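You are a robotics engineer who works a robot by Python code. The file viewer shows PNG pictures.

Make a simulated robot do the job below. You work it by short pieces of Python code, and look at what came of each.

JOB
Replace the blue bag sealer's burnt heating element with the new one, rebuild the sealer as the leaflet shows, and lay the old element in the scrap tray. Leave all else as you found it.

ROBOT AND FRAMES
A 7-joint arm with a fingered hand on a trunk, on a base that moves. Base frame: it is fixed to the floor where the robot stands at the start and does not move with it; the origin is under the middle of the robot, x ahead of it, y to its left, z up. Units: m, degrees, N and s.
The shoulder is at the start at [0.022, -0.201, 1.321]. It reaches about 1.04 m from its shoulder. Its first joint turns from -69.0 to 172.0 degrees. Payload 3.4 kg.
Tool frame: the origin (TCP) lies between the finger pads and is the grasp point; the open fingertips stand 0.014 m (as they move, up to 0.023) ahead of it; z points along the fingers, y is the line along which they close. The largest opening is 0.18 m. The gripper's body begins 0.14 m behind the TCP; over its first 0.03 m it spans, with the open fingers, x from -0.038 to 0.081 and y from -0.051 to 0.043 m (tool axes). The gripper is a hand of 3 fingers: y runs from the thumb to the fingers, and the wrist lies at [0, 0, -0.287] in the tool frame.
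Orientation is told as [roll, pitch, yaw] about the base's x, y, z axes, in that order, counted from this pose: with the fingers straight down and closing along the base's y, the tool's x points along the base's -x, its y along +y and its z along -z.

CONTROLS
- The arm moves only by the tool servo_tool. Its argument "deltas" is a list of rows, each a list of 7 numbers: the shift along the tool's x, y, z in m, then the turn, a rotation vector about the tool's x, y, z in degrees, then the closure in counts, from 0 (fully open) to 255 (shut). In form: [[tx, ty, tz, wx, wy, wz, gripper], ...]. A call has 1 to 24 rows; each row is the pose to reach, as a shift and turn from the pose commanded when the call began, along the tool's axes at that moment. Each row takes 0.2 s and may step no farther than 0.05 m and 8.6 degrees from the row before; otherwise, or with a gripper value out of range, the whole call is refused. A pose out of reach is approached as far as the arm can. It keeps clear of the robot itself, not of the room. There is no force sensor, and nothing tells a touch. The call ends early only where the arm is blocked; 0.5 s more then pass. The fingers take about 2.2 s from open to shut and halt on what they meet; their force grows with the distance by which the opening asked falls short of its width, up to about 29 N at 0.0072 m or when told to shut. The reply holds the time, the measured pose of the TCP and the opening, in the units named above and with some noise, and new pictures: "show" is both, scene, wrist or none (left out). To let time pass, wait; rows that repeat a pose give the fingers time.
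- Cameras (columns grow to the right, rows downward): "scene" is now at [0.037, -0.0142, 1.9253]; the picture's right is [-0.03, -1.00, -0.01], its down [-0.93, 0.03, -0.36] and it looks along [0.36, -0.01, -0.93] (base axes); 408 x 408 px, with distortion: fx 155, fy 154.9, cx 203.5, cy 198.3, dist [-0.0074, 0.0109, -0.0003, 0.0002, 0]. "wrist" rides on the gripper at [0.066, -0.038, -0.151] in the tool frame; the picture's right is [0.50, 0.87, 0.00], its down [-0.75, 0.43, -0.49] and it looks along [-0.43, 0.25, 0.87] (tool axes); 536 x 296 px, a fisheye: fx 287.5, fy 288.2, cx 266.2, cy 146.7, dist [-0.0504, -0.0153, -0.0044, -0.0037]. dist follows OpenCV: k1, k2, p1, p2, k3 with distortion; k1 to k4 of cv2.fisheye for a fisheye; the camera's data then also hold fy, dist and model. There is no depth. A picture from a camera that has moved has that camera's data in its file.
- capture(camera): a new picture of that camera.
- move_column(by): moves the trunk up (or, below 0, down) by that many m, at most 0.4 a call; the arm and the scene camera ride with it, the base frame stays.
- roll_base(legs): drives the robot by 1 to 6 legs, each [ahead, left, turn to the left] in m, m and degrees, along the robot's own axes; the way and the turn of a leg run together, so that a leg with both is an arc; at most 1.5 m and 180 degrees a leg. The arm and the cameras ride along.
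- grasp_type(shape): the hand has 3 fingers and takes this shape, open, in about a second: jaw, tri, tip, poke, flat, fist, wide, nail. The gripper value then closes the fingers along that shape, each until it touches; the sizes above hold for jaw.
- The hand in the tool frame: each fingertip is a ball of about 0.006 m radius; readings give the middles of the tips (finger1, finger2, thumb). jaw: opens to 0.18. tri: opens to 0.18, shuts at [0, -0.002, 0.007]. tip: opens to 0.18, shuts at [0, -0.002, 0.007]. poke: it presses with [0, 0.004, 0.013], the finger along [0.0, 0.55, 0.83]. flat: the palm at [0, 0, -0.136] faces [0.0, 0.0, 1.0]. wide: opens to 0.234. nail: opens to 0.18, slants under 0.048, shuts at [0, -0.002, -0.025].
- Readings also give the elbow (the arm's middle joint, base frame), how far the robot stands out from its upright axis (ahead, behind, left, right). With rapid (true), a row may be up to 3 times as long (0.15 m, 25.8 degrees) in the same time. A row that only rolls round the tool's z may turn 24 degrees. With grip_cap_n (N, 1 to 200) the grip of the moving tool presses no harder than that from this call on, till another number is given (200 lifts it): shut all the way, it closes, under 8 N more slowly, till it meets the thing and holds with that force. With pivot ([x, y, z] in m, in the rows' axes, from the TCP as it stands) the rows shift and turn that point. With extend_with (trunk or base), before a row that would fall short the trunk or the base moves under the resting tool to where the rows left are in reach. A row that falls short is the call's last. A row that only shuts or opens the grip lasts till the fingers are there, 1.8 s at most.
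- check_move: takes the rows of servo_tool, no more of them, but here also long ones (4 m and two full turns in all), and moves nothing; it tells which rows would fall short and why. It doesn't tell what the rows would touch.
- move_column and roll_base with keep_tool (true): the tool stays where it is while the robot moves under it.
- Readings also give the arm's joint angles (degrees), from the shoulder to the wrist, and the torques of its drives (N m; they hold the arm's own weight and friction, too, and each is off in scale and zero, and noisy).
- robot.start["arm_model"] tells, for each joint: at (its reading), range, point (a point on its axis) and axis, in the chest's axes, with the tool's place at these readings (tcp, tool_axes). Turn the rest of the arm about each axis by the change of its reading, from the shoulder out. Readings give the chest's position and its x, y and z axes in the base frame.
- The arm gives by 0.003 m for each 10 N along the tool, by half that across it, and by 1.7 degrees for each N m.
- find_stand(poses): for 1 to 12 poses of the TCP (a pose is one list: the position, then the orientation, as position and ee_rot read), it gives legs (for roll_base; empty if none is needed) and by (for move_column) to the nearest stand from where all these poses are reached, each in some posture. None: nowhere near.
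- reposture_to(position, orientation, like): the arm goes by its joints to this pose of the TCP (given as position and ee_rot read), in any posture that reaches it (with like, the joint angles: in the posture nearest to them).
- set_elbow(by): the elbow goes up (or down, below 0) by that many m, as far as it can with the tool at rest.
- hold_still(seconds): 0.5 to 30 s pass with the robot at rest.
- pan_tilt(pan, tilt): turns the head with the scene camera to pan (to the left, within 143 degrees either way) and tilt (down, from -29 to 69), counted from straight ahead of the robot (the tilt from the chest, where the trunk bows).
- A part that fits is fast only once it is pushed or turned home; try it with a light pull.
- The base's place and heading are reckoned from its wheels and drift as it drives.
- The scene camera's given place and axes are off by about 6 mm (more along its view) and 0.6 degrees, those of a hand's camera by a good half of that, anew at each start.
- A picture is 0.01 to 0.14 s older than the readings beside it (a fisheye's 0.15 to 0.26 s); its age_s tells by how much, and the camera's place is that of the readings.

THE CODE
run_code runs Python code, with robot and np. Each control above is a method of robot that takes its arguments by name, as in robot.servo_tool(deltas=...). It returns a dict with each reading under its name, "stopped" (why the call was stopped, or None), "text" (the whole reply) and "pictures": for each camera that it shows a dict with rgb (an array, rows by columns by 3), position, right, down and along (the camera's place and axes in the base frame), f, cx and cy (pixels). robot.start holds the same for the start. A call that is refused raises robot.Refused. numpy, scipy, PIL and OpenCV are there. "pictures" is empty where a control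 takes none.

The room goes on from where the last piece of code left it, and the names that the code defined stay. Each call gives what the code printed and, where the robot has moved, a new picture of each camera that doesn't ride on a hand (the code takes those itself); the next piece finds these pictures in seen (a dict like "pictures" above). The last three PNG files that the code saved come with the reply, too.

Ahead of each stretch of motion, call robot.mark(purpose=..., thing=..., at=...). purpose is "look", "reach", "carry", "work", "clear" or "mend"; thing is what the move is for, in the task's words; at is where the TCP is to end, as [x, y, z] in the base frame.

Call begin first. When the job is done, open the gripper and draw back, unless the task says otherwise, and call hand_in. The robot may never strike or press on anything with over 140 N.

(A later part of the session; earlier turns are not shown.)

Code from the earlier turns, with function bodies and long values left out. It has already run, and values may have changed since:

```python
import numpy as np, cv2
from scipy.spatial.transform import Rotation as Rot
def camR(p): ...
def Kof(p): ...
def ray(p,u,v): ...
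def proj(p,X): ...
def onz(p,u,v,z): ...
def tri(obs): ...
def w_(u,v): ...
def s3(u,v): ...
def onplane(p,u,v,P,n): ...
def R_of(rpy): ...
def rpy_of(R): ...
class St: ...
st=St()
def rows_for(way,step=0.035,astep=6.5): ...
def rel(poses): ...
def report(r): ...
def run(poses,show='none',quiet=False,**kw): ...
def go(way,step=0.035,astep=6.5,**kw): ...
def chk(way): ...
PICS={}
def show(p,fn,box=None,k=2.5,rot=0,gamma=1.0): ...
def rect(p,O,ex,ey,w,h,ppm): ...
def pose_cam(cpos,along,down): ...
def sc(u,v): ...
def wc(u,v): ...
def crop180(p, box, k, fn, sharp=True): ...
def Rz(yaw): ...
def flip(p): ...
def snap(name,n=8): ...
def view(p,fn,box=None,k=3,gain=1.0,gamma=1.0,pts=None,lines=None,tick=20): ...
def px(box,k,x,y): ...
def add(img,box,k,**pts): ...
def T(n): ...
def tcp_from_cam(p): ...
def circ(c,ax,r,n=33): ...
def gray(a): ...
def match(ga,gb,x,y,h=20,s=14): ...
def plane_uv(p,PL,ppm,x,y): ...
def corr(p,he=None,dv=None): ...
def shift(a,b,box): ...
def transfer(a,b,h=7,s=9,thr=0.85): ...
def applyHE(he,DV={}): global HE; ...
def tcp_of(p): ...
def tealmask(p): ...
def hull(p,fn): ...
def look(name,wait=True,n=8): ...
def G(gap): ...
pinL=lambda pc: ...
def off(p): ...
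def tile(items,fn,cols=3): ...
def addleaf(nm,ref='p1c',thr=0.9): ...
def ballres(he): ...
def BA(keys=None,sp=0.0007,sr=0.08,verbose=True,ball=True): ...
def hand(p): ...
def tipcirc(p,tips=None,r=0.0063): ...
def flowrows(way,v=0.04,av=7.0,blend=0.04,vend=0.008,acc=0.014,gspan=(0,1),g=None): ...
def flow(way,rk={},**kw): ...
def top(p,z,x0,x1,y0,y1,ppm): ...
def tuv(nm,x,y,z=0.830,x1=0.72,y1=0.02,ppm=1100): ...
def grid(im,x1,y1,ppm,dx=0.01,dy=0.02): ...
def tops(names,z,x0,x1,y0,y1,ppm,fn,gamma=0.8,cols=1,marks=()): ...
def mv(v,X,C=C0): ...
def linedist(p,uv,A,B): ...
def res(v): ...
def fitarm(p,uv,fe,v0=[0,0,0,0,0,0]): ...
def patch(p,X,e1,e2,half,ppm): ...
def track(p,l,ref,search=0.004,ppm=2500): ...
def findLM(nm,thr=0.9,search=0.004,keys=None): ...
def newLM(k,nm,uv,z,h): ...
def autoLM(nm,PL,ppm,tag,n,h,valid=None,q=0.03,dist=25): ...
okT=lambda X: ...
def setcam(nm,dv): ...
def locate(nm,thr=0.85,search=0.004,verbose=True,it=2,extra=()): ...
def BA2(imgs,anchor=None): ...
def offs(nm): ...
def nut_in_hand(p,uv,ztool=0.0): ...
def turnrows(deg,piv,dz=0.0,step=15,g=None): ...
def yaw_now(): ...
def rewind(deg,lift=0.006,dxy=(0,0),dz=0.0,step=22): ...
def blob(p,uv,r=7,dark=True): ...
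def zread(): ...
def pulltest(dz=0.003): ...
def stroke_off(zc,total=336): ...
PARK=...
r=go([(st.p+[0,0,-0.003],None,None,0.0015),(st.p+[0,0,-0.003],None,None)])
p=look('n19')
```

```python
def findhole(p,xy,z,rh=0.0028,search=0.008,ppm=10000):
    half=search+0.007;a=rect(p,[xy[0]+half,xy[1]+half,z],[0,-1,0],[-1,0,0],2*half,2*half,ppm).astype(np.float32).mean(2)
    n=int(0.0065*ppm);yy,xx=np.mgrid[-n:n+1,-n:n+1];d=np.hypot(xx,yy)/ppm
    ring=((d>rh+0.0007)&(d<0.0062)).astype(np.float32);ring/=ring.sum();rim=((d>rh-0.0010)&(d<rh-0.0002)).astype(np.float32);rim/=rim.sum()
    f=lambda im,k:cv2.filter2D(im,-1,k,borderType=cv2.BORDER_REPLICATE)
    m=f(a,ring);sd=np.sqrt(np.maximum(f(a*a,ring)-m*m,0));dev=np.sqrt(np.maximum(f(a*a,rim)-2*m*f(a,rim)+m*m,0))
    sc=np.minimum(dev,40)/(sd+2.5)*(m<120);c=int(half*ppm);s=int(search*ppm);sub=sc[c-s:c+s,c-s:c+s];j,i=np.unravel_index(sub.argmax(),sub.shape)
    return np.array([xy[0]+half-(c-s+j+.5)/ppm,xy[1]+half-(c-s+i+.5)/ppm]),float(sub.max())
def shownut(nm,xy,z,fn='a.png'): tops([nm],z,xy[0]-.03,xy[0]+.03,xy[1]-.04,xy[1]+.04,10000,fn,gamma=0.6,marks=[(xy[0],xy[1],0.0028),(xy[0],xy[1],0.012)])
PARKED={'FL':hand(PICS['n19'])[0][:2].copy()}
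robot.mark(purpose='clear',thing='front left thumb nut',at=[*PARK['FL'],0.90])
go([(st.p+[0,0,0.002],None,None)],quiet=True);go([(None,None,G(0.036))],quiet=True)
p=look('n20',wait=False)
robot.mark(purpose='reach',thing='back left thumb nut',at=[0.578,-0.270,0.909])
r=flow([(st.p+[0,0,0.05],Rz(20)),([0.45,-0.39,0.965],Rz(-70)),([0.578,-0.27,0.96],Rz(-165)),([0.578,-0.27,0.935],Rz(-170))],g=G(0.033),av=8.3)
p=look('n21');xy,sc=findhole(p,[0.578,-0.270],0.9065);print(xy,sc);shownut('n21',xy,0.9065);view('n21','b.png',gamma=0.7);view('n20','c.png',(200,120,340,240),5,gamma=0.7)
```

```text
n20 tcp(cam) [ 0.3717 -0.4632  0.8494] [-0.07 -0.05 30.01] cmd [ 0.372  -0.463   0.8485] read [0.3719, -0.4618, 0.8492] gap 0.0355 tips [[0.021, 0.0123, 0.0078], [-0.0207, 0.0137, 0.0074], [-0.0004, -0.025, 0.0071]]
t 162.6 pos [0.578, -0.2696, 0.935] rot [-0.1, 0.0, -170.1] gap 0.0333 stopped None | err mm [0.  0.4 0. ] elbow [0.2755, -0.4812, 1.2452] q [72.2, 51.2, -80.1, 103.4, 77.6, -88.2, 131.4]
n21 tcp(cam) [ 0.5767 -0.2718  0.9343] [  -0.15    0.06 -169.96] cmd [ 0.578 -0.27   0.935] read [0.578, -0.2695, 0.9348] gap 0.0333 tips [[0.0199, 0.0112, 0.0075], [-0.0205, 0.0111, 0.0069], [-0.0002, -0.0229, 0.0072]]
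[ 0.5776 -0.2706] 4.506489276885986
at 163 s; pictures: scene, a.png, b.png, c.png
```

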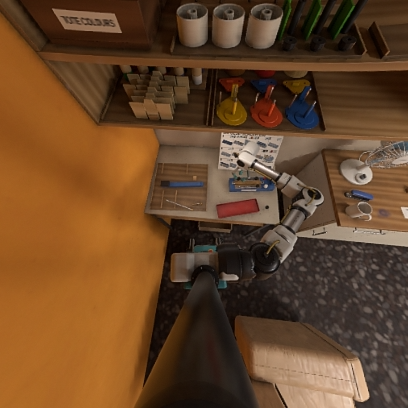

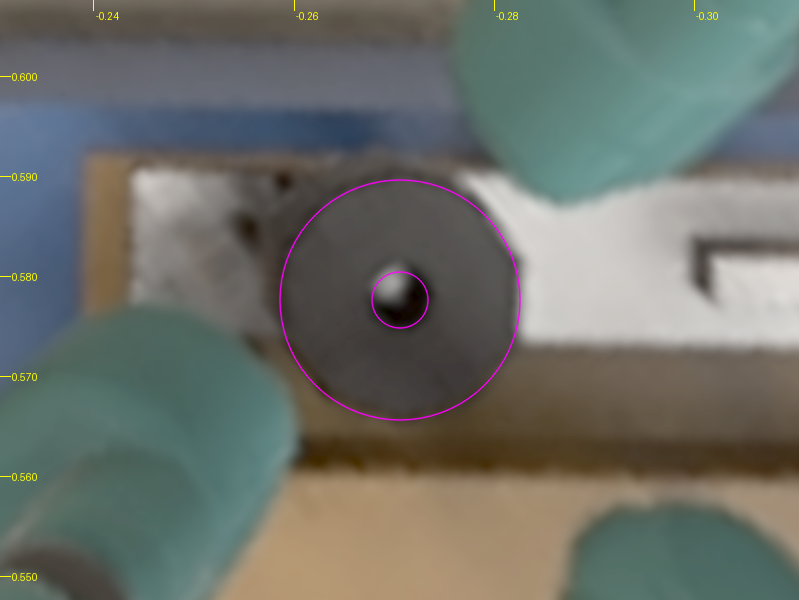

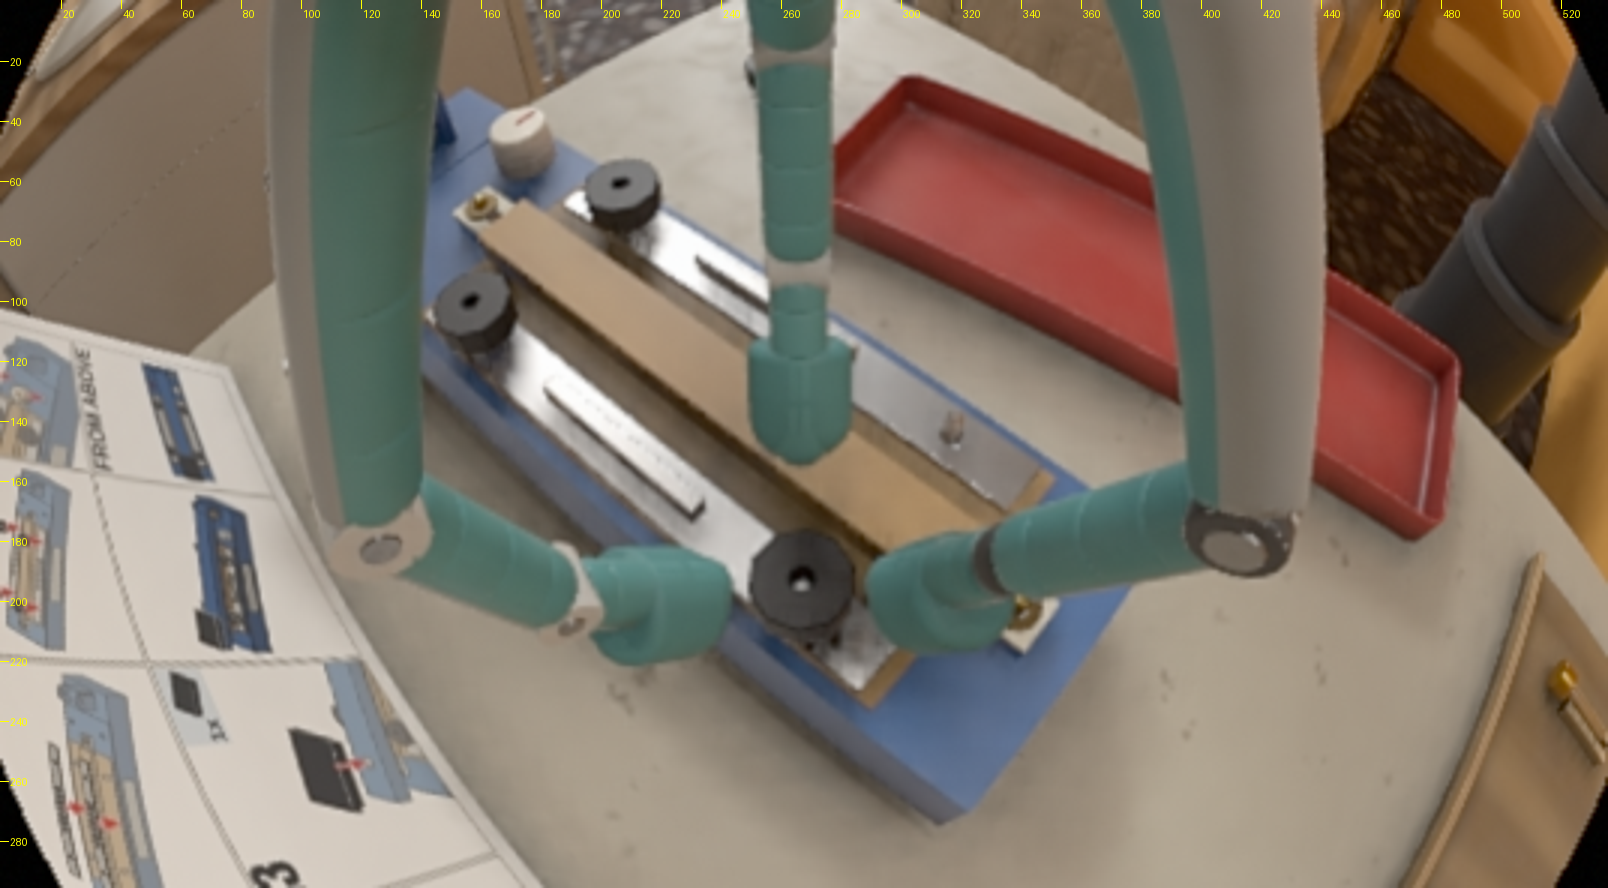

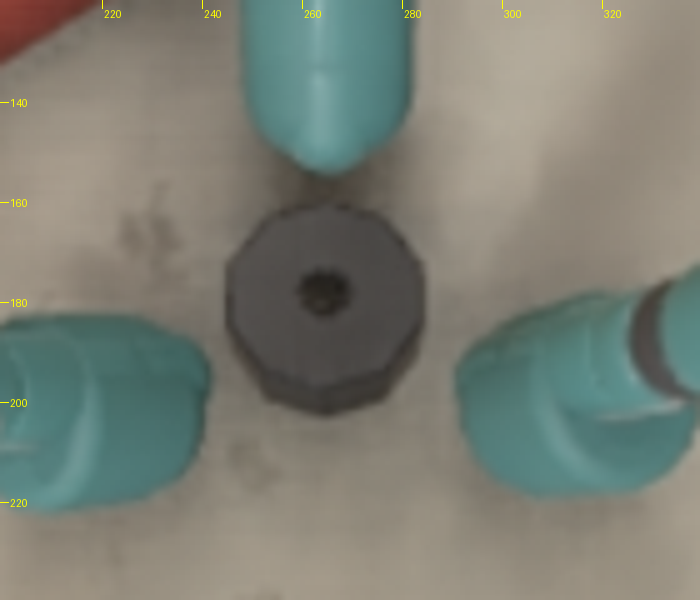

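```python
def unscrew(name,xy,pic,total,n,last_extra=0,z0=0.9090):
    o=offs(pic);c=np.array([xy[0],xy[1],z0])+o
    robot.mark(purpose='reach',thing=name,at=[xy[0],xy[1],z0])
    flow([(c,None)],v=0.012,vend=0.003,acc=0.008,g=G(0.031),rk=dict(quiet=True))
    go([(None,None,255)],grip_cap_n=12,quiet=True)
    robot.mark(purpose='work',thing=name,at=[xy[0],xy[1],z0+0.002])
    rows=turnrows(total,np.zeros(3),step=20,dz=0.0006);first=[(st.p,Rot.from_euler('z',a,degrees=True).as_matrix()@st.R,255) for a in(4,11)]
    r=run(first+rows);print(r['fingertips'],r['joint torques'])
    for i in range(1,n):
        if r['stopped']: return
        go([(None,None,G(0.031))],quiet=True)
        run(rewind(-total),quiet=True)
        go([(None,None,255)],grip_cap_n=8,quiet=True)
        r=run(turnrows(total+(last_extra if i==n-1 else 0),np.zeros(3),step=21,dz=0.0006));print(r['fingertips'],r['joint torques'])
    return pulltest()
unscrew('back left thumb nut',[0.5779,-0.2704],'n21',280,4,20)
p=look('n22');view('n22','a.png',gamma=0.7)
```

```text
t 170.0 pos [0.5787, -0.2667, 0.9103] rot [0.1, -0.1, 110.2] gap 0.0203 stopped None | err mm [-0.5  1.9  0. ] elbow [0.288, -0.4812, 1.2762] q [81.8, 50.8, -96.1, 102.3, 81.6, -78.8, -147.6]
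[[0.0139, 0.0094, 0.0064], [-0.0132, 0.0077, 0.0079], [0.0002, -0.0149, 0.0066]] [20.76, 2.98, 9.7, -0.16, -0.74, -0.58, -0.05]
t 180.2 pos [0.5793, -0.2679, 0.9103] rot [-0.2, -0.1, 110.2] gap 0.0192 stopped None | err mm [ 0.1  0.7 -0.6] elbow [0.2877, -0.4799, 1.2741] q [81.2, 51.0, -95.6, 102.6, 81.0, -78.8, -147.4]
[[0.0139, 0.0062, 0.0072], [-0.0124, 0.0065, 0.006], [0.0008, -0.0137, 0.006]] [19.96, 3.01, 9.8, -0.63, -0.78, -0.58, -0.07]
t 189.7 pos [0.5798, -0.2686, 0.9119] rot [0.1, -0.1, 110.3] gap 0.0226 stopped None | err mm [0.6 0.  0.4] elbow [0.2827, -0.4787, 1.2796] q [82.0, 50.7, -96.7, 102.3, 81.5, -78.4, -147.4]
[[0.0143, 0.007, 0.0075], [-0.0138, 0.0079, 0.0059], [0.0007, -0.0159, 0.007]] [21.13, -0.55, 10.71, 1.04, 0.06, 0.24, -0.05]
t 198.9 pos [0.5795, -0.2675, 0.9125] rot [0.2, 0.0, 130.1] gap 0.0197 stopped None | err mm [0.3 1.1 0.4] elbow [0.2871, -0.478, 1.2854] q [83.3, 50.6, -98.0, 102.5, 82.1, -78.0, -167.1]
[[0.0149, 0.009, 0.0079], [-0.0128, 0.0089, 0.0073], [0.0003, -0.0146, 0.0061]] [20.45, 0.38, 9.85, 1.19, -0.15, 0.37, -0.01]
   pull: rise 3.4 of 3.0 mm, torque +0.7
n22 tcp(cam) [ 0.5791 -0.2696  0.9158] [ -0.01   0.05 129.89] cmd [ 0.5792 -0.2686  0.9151] read [0.58, -0.2684, 0.9161] gap 0.0197 tips [[0.0143, 0.0088, 0.0067], [-0.0142, 0.0087, 0.0072], [0.0003, -0.0146, 0.0061]]
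at 200 s; pictures: scene, a.png
```

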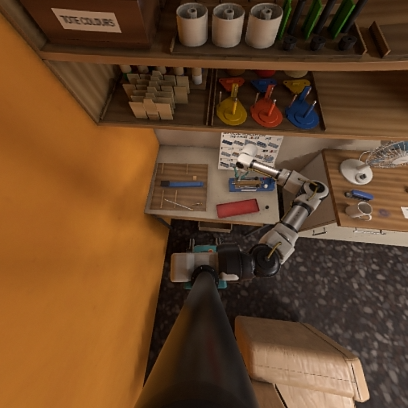

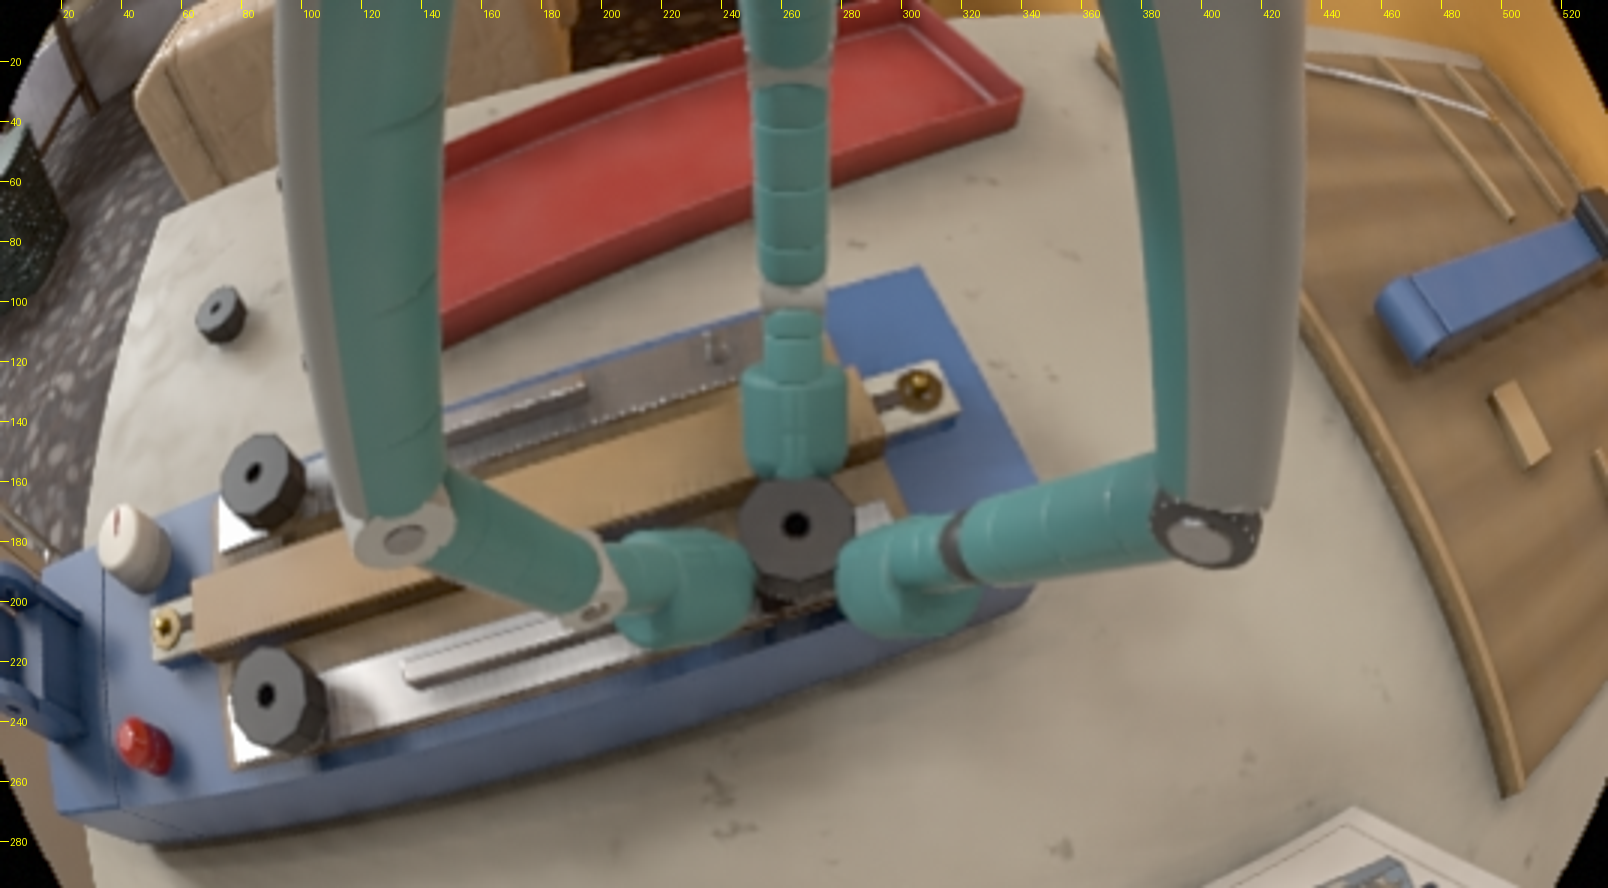

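```python
def park(key,name):
    robot.mark(purpose='carry',thing=name,at=[*PARK[key],0.848])
    up=st.p+[0,0,0.04]
    rows=[(st.p+[0,0,d],st.R,st.g) for d in(0.003,0.008,0.016)];run(rows,quiet=True)
    r=flow([(up,None),([*PARK[key]+[0.012,0.012],0.94],Rz(42)),([*PARK[key],0.87],Rz(30)),([*PARK[key],0.8475],Rz(30))],vend=0.002,acc=0.010,av=8.3)
    print(r['joint torques']);return r
park('BL','back left thumb nut')
p=look('n23');view('n23','a.png',(150,60,400,260),5,gamma=0.7);print(st.last['joint torques'])
```

```text
t 205.2 pos [0.3656, -0.5167, 0.8489] rot [-0.1, 0.1, 29.9] gap 0.0205 stopped None | err mm [0.6 1.3 1.4] elbow [0.0431, -0.5875, 1.3057] q [72.5, 91.2, -102.0, 118.4, 74.6, -63.9, -89.1]
[7.1, 6.46, 7.55, 0.16, -0.77, -0.03, -0.05]
n23 tcp(cam) [ 0.3646 -0.5187  0.849 ] [-0.08  0.04 29.91] cmd [ 0.365  -0.518   0.8475] read [0.3654, -0.5168, 0.8488] gap 0.0209 tips [[0.0143, 0.0088, 0.0067], [-0.0142, 0.0087, 0.0072], [0.0003, -0.0146, 0.0061]]
[7.49, 6.49, 7.93, -0.31, -0.68, -0.2, -0.03]
at 206 s; pictures: scene, a.png
```

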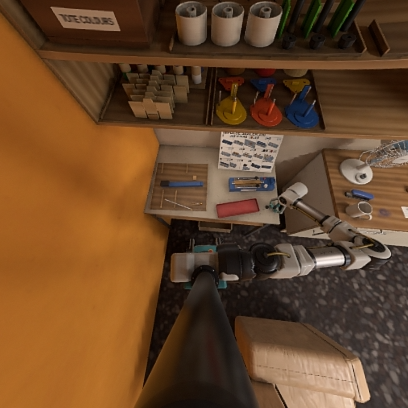

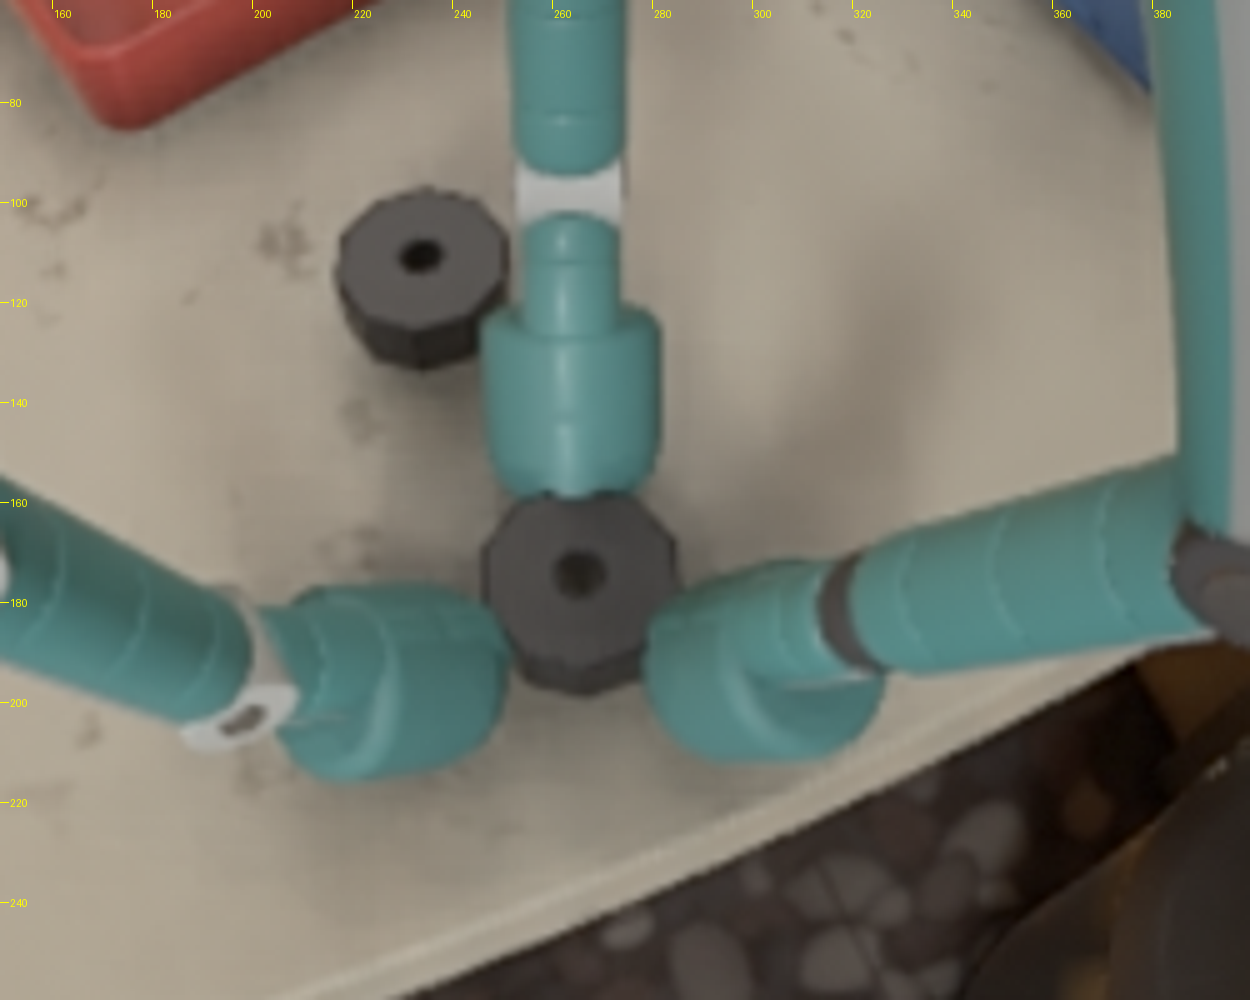

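```python
def release(key,name,dz=-0.0015):
    go([(st.p+[0,0,dz],None,None)],quiet=True)
    robot.mark(purpose='clear',thing=name,at=[*PARK[key],0.90])
    r=go([(None,None,G(0.036))]);p=look('rel'+key,wait=False);xy,sc=findhole(p,hand(p)[0][:2],0.8463);PARKED[key]=xy;print('parked',xy,sc)
release('BL','back left thumb nut')
robot.mark(purpose='reach',thing='front right thumb nut',at=[0.514,-0.400,0.909])
r=flow([(st.p+[0,0,0.06],Rz(15)),([0.43,-0.46,0.965],Rz(-100)),([0.514,-0.40,0.96],Rz(-210)),([0.514,-0.40,0.935],Rz(-218))],g=G(0.033),av=8.3)
p=look('n24');xy,sc=findhole(p,[0.514,-0.400],0.9065);print(xy,sc);shownut('n24',xy,0.9065);view('n24','b.png',gamma=0.7);shownut('relBL',PARKED['BL'],0.8463,'c.png')
```

```text
t 207.4 pos [0.3628, -0.5167, 0.8464] rot [-0.2, 0.1, 29.9] gap 0.0362 stopped None | err mm [-2.2  1.3  0.4] elbow [0.0418, -0.5875, 1.303] q [72.2, 91.2, -102.2, 118.3, 74.4, -63.5, -89.0]
relBL tcp(cam) [ 0.363  -0.5194  0.845 ] [-0.07  0.08 29.87] cmd [ 0.365 -0.518  0.846] read [0.3628, -0.5167, 0.8464] gap 0.0362 tips [[0.0212, 0.0114, 0.0061], [-0.0214, 0.0119, 0.0071], [-0.0005, -0.0233, 0.0069]]
parked [ 0.3632 -0.5194] 3.7809383869171143
t 215.0 pos [0.5115, -0.3982, 0.9368] rot [-0.2, 0.0, 142.0] gap 0.0343 stopped None | err mm [-2.5  1.8  1.8] elbow [0.1829, -0.5488, 1.2957] q [82.5, 69.9, -95.0, 110.9, 82.6, -79.3, 169.9]
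n24 tcp(cam) [ 0.51   -0.398   0.9362] [ -0.23   0.04 142.01] cmd [ 0.514 -0.4    0.935] read [0.5116, -0.3981, 0.9367] gap 0.0343 tips [[0.02, 0.0115, 0.0069], [-0.0201, 0.0108, 0.0073], [-0.0009, -0.0228, 0.0066]]
[ 0.5126 -0.3982] 7.080709457397461
at 216 s; pictures: scene, a.png, b.png, c.png
```

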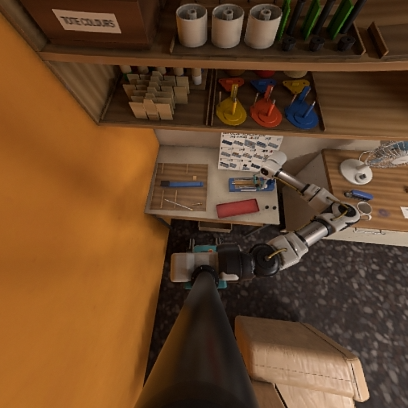

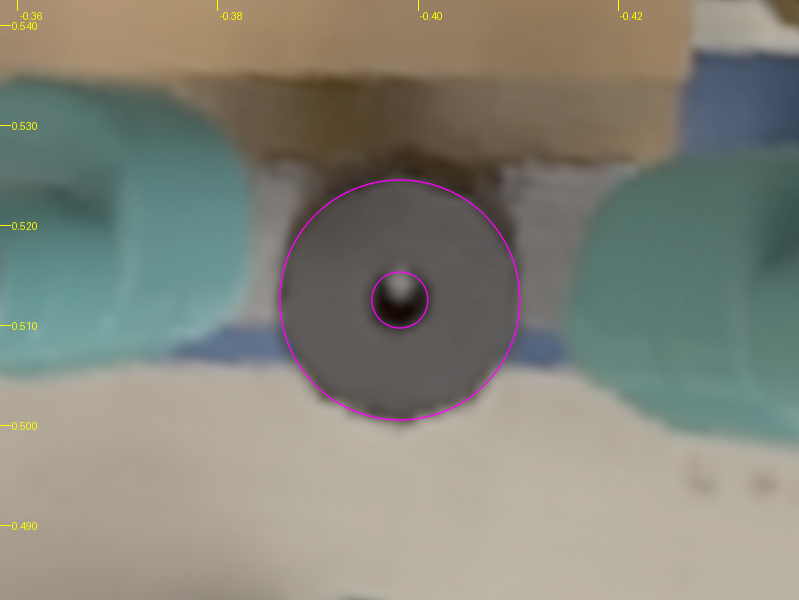

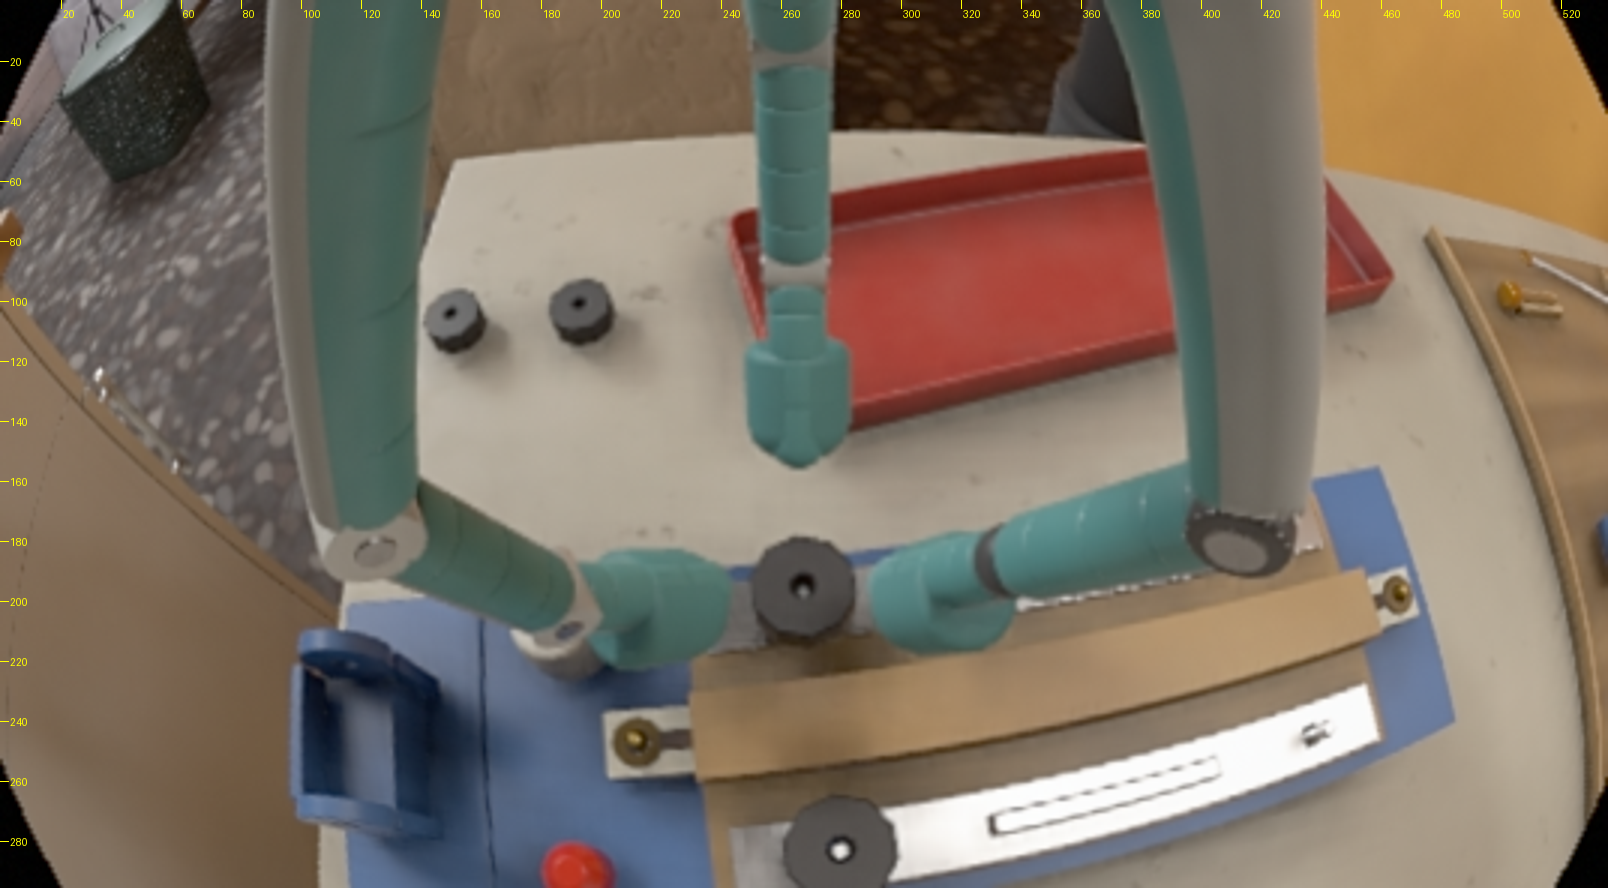

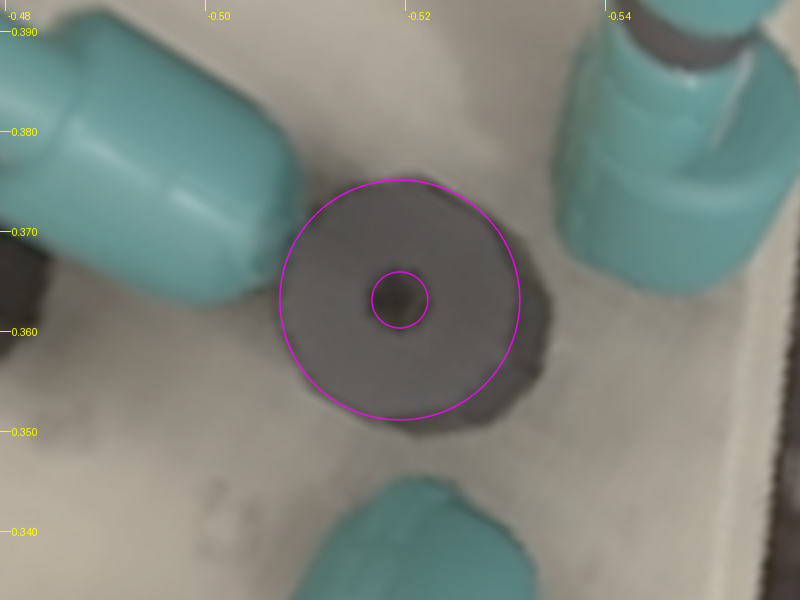

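```python
r=flow([([0.5140,-0.3970,0.9092],Rz(-209))],v=0.012,vend=0.003,acc=0.008,g=G(0.031))
p=look('n25');xy,sc=findhole(p,[0.5126,-0.398],0.9065);print(xy,sc,xy-hand(p)[0][:2]);shownut('n25',xy,0.9065)
```

```text
t 216.7 pos [0.5113, -0.3965, 0.9101] rot [0.0, 0.0, 150.9] gap 0.0324 stopped None | err mm [-2.7  0.5  0.9] elbow [0.189, -0.5473, 1.2855] q [80.1, 68.8, -96.0, 109.8, 80.7, -76.8, 161.4]
n25 tcp(cam) [ 0.5111 -0.3962  0.9096] [ -0.07   0.04 150.85] cmd [ 0.514  -0.397   0.9092] read [0.5113, -0.3964, 0.9101] gap 0.0324 tips [[0.0192, 0.0114, 0.0077], [-0.0188, 0.0113, 0.0075], [-0.0003, -0.022, 0.0069]]
[ 0.5141 -0.3986] 8.249956130981445 [ 0.003  -0.0023]
at 217 s; pictures: scene, a.png
```

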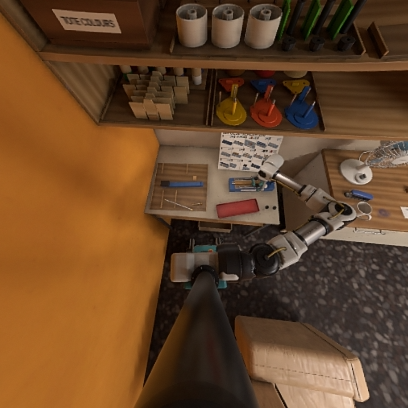

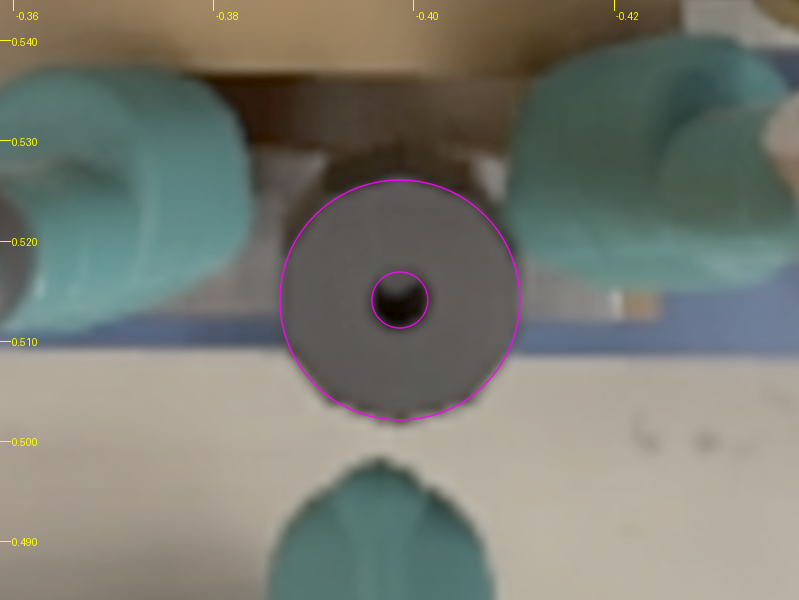

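```python
def unscrew2(name,total,n,last_extra=0):
    go([(None,None,255)],grip_cap_n=12,quiet=True)
    robot.mark(purpose='work',thing=name,at=(st.p+[0,0,0.002]).tolist())
    rows=turnrows(total,np.zeros(3),step=20,dz=0.0006);first=[(st.p,Rot.from_euler('z',a,degrees=True).as_matrix()@st.R,255) for a in(4,11)]
    r=run(first+rows);print(r['fingertips'],r['joint torques'])
    for i in range(1,n):
        if r['stopped']: return
        go([(None,None,G(0.031))],quiet=True)
        run(rewind(-total),quiet=True)
        go([(None,None,255)],grip_cap_n=8,quiet=True)
        r=run(turnrows(total+(last_extra if i==n-1 else 0),np.zeros(3),step=21,dz=0.0006));print(r['fingertips'],r['joint torques'])
    return pulltest()
go([(st.p+[0.002,-0.0019,0],None,None)],quiet=True)
unscrew2('front right thumb nut',265,4,62)
p=look('n26');view('n26','a.png',gamma=0.7)
```

```text
t 222.8 pos [0.5146, -0.3974, 0.9101] rot [-0.1, 0.1, 56.4] gap 0.0223 stopped None | err mm [-1.4  1.5  0.3] elbow [0.1903, -0.5467, 1.2999] q [85.8, 68.2, -103.1, 109.1, 82.1, -74.3, -104.1]
[[0.0123, 0.007, 0.0057], [-0.0119, 0.0066, 0.0064], [-0.0002, -0.0148, 0.0059]] [18.18, 2.14, 10.29, -2.2, -2.28, -0.18, -0.03]
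t 232.0 pos [0.5154, -0.3975, 0.9107] rot [0.1, -0.1, 56.0] gap 0.0202 stopped None | err mm [-0.6  1.4  0.3] elbow [0.1956, -0.5447, 1.3034] q [87.9, 68.3, -104.7, 109.3, 83.1, -74.2, -103.9]
[[0.012, 0.0074, 0.0053], [-0.0125, 0.0067, 0.0067], [-0.0004, -0.012, 0.0059]] [18.6, 0.39, 12.02, -0.89, -1.7, 0.76, -0.09]
t 241.6 pos [0.5153, -0.3985, 0.9101] rot [0.0, -0.1, 56.1] gap 0.0201 stopped None | err mm [-0.7  0.4 -0.9] elbow [0.1884, -0.5448, 1.3022] q [85.5, 68.4, -102.3, 109.1, 82.2, -74.8, -104.1]
[[0.0126, 0.0062, 0.0069], [-0.0147, 0.0077, 0.0074], [-0.0003, -0.0153, 0.0064]] [15.7, 0.15, 9.71, 0.11, -0.72, 0.78, -0.05]
t 251.3 pos [0.5161, -0.3968, 0.9126] rot [-0.1, 0.2, 118.1] gap 0.0209 stopped None | err mm [0.1 2.1 1. ] elbow [0.192, -0.5435, 1.3057] q [88.1, 68.1, -105.5, 109.2, 82.7, -73.6, -165.8]
[[0.0126, 0.0086, 0.0072], [-0.0143, 0.0102, 0.0071], [-0.0001, -0.0144, 0.0073]] [16.04, 0.25, 9.72, -0.42, -0.6, -0.13, 0.0]
   pull: rise 3.3 of 3.0 mm, torque +1.0
n26 tcp(cam) [ 0.5153 -0.3992  0.9138] [ -0.16   0.05 118.03] cmd [ 0.516  -0.3989  0.9146] read [0.5161, -0.3972, 0.916] gap 0.0214 tips [[0.0126, 0.0086, 0.0072], [-0.0153, 0.0097, 0.0071], [0.0001, -0.0154, 0.0071]]
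at 253 s; pictures: scene, a.png
```

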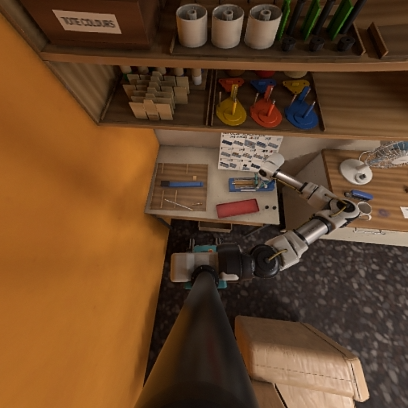

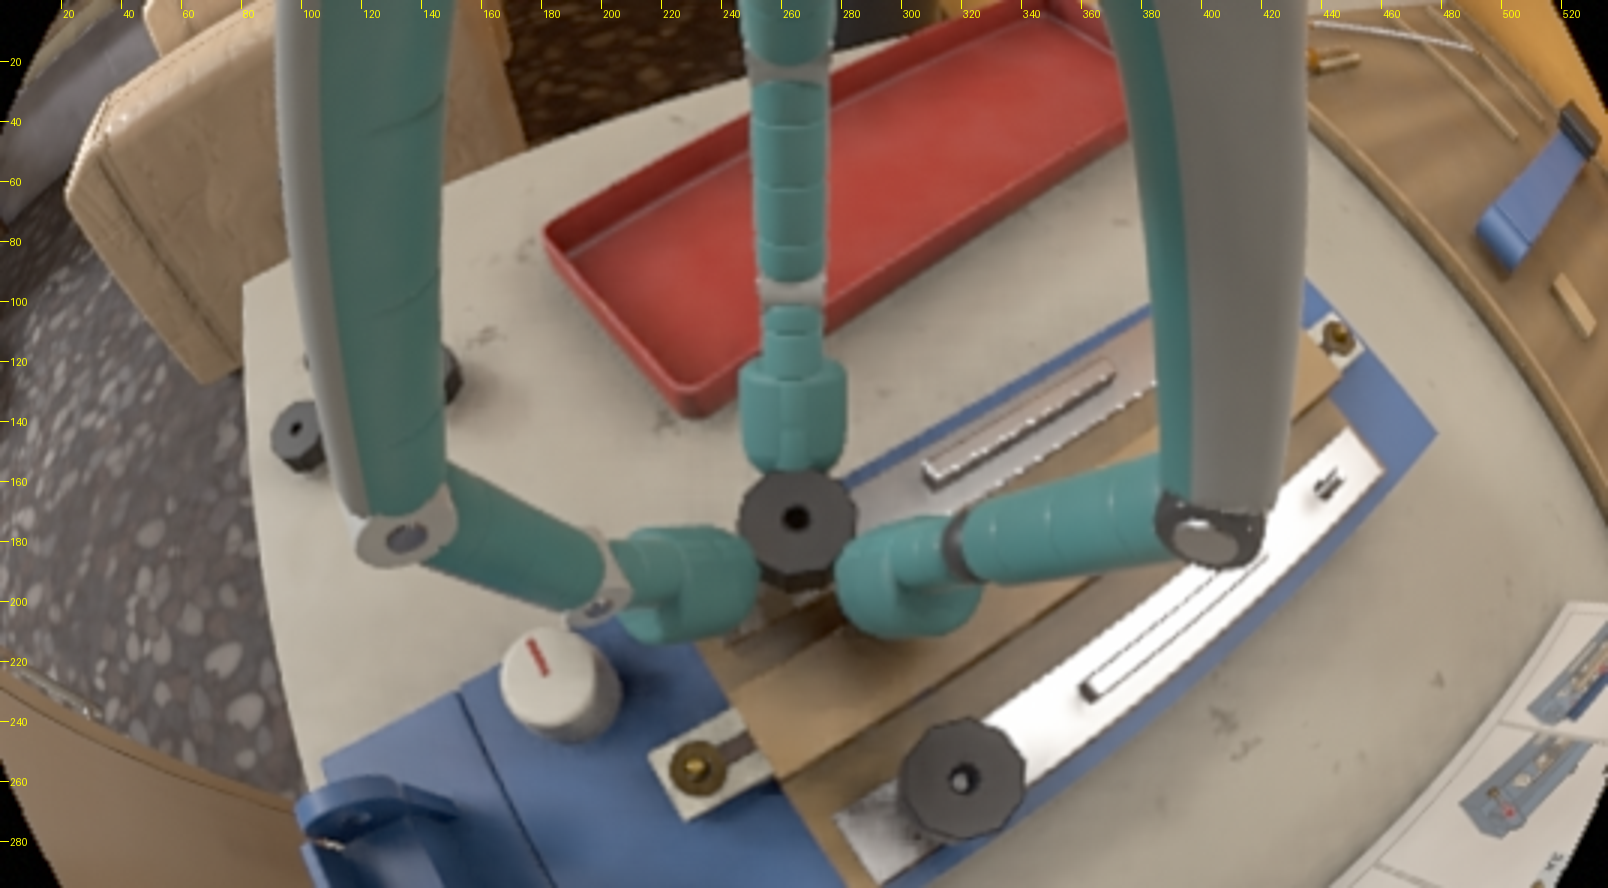

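```python
print(list(PICS.keys()))
p=look('fr_chk',wait=False)
view('fr_chk','a.png',k=2.5,gamma=0.7)
print(st.last['joint torques'],st.last['text'])
```

```text
['leaf1', 's1', 'w0', 'p1', 'p1b', 'p1c', 'p2', 'p2b', 'p3', 'p4', 'p5', 'p6', 'p7', 'p8', 'b1', 'b2', 'b3', 'b4', 'b5', 'a1', 'a2', 'a3', 'a4', 'a5', 'a6', 'a7', 'a8', 'a9', 'a10', 'a11', 'a12', 'a13', 'a14', 'a15', 'n1', 'n2', 'n3', 'n4', 'n5', 'n6', 'n7', 'n8', 'n9', 'n10', 'n11', 'n12', 'n13', 'n14', 'n15', 'n16', 'n17', 'n18', 'n19', 'n20', 'n21', 'n22', 'n23', 'relBL', 'n24', 'n25', 'n26']
fr_chk tcp(cam) [ 0.5153 -0.3992  0.9138] [ -0.16   0.05 118.03] cmd [ 0.516  -0.3989  0.9146] read [0.5161, -0.3972, 0.916] gap 0.0214 tips [[0.0126, 0.0086, 0.0072], [-0.0153, 0.0097, 0.0071], [0.0001, -0.0154, 0.0071]]
[16.53, 0.25, 9.95, -0.94, -0.85, 0.03, 0.0] time_s: 252.6
position: [0.5161, -0.3972, 0.916]
ee_rot: [0.0, 0.1, 118.0]
finger_gap: 0.0214
shape: jaw
fingertips: [[0.0126, 0.0086, 0.0072], [-0.0153, 0.0097, 0.0071], [0.0001, -0.0154, 0.0071]]
joint angles: [88.3, 68.2, -105.3, 109.2, 83.0, -74.0, -165.8]
joint torques: [16.53, 0.25, 9.95, -0.94, -0.85, 0.03, 0.0]
elbow: [0.1955, -0.5471, 1.3097]
trunk travel left (down, up): [-0.427, 0.116]
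robot x, y, heading: [-0.0035, -0.0017, 0.1]
stands out: [0.602, 0.256, 0.239, 0.631]
chest position: [0.0043, -0.0069, 1.3227]
chest axes: [[0.9999, 0.0001, -0.0104], [0.0, 1.0, 0.0056], [0.0104, -0.0056, 0.9999]]
head pan, tilt: [-1.8, 68.8]
at 253 s; pictures: a.png
```

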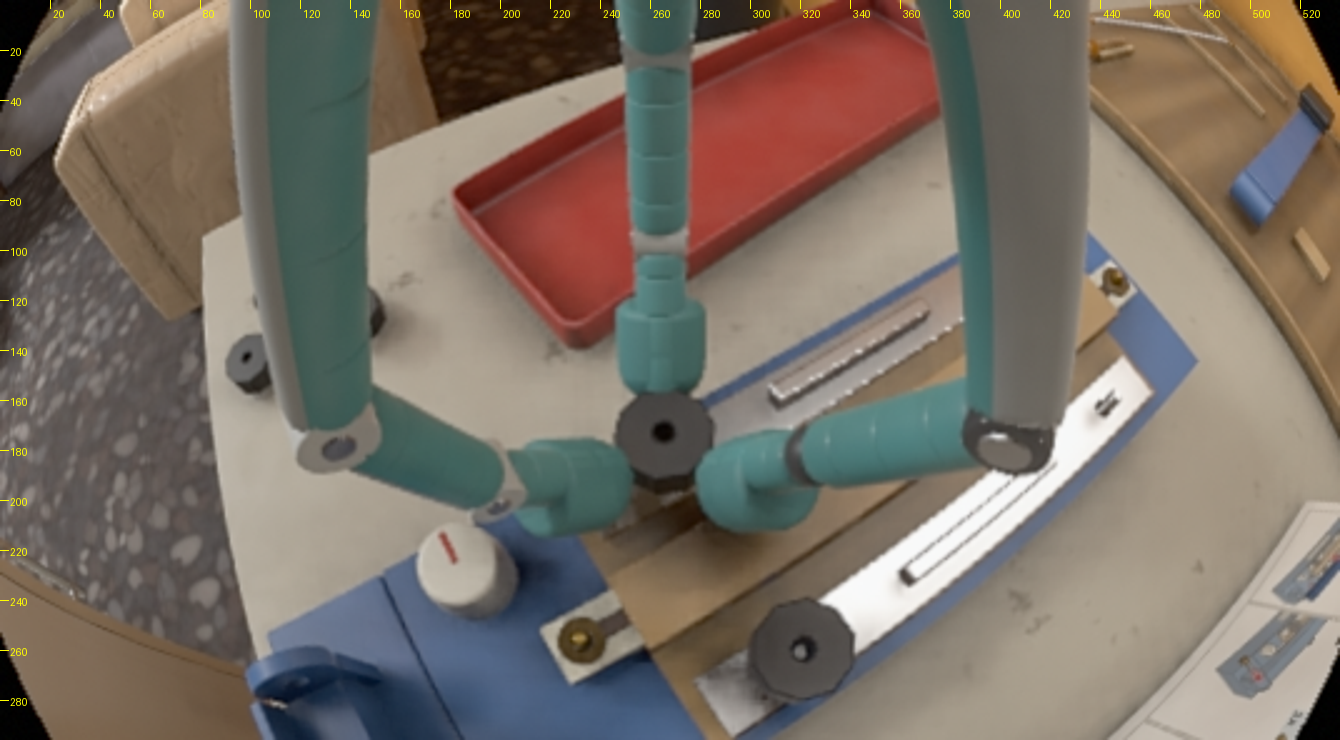

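```python
robot.mark(purpose='carry',thing='front right thumb nut',at=[*PARK['FR'],0.848])
z0=zread();t0=st.last['joint torques'][0]
r=run([(st.p+[0,0,d],st.R,st.g) for d in(0.002,0.005,0.008)])
print('rise',zread()-z0,'torque',r['joint torques'],r['fingertips'])
p=look('n27',wait=False)
tile([('fr_chk',(140,100,480,296),2.5,dict(gamma=0.7)),('n27',(140,100,480,296),2.5,dict(gamma=0.7))],'a.png',cols=1)
```

```text
t 253.6 pos [0.5162, -0.3974, 0.9213] rot [0.0, 0.1, 118.0] gap 0.0206 stopped None | err mm [ 0.2  1.5 -1.3] elbow [0.1916, -0.5494, 1.3091] q [88.8, 68.5, -104.8, 109.6, 83.4, -74.8, -165.9]
rise 0.005299999999999971 torque [16.84, 0.96, 10.11, -0.24, -0.8, -0.1, 0.01] [[0.0126, 0.0086, 0.0072], [-0.0153, 0.0097, 0.0071], [0.0001, -0.0154, 0.0071]]
n27 tcp(cam) [ 0.5156 -0.3989  0.9216] [ -0.22   0.07 117.97] cmd [ 0.516  -0.3989  0.9226] read [0.5162, -0.3974, 0.9213] gap 0.0206 tips [[0.0126, 0.0086, 0.0072], [-0.0153, 0.0097, 0.0071], [0.0001, -0.0154, 0.0071]]
at 254 s; pictures: scene, a.png
```

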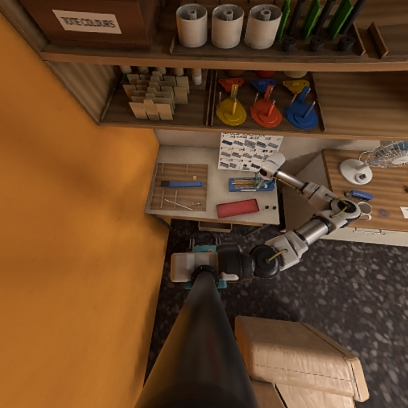

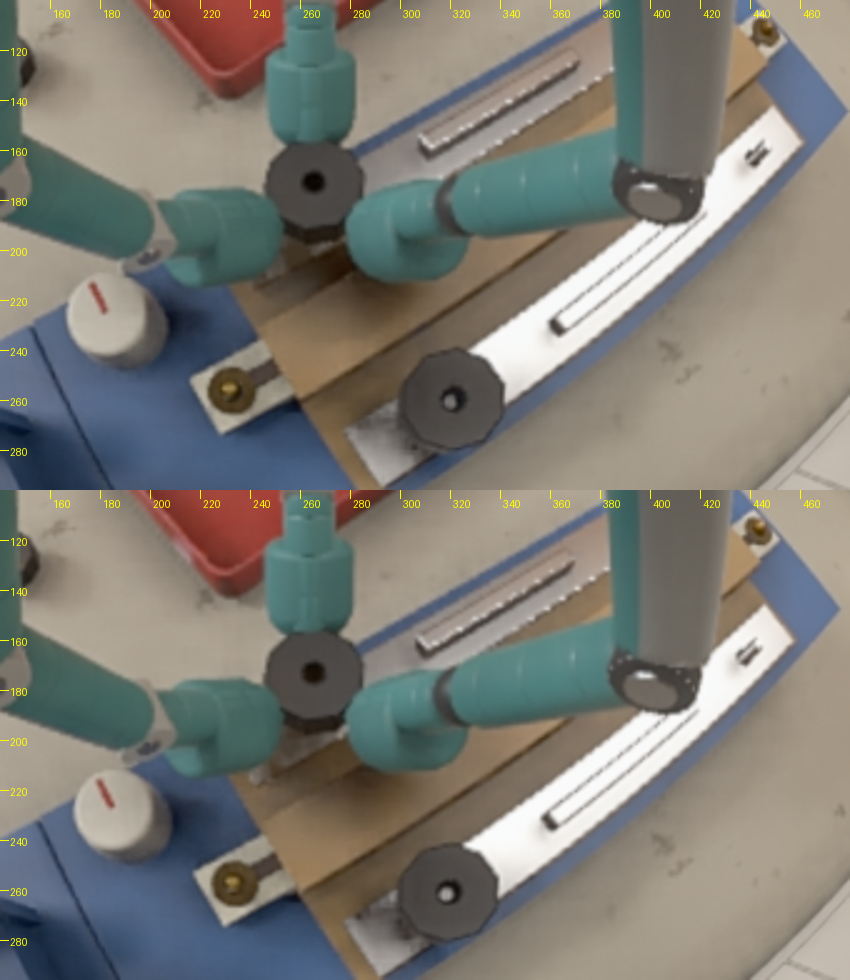

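```python
up=st.p+[0,0,0.032]
rows=[(st.p+[0,0,d],st.R,st.g) for d in(0.006,)];run(rows,quiet=True)
r=flow([(up,None),([*PARK['FR']+[0.012,0.012],0.94],Rz(42)),([*PARK['FR'],0.87],Rz(30)),([*PARK['FR'],0.8465],Rz(30))],vend=0.002,acc=0.010,av=8.3)
print(r['joint torques'])
p=look('n28')
view('n28','a.png',k=2.5,gamma=0.7)
```

```text
t 258.0 pos [0.4321, -0.4698, 0.8486] rot [-0.2, 0.1, 30.0] gap 0.0206 stopped None | err mm [0.1 0.2 2.1] elbow [0.1119, -0.5759, 1.2976] q [80.4, 80.1, -108.3, 113.3, 75.8, -65.2, -83.2]
[11.29, 2.87, 8.47, 0.08, -0.59, 0.11, -0.04]
n28 tcp(cam) [ 0.4325 -0.4728  0.8479] [-0.23  0.02 29.97] cmd [ 0.432  -0.47    0.8465] read [0.4322, -0.4696, 0.8485] gap 0.0207 tips [[0.0126, 0.0086, 0.0072], [-0.0135, 0.0096, 0.0067], [0.0001, -0.0154, 0.0071]]
at 258 s; pictures: scene, a.png
```

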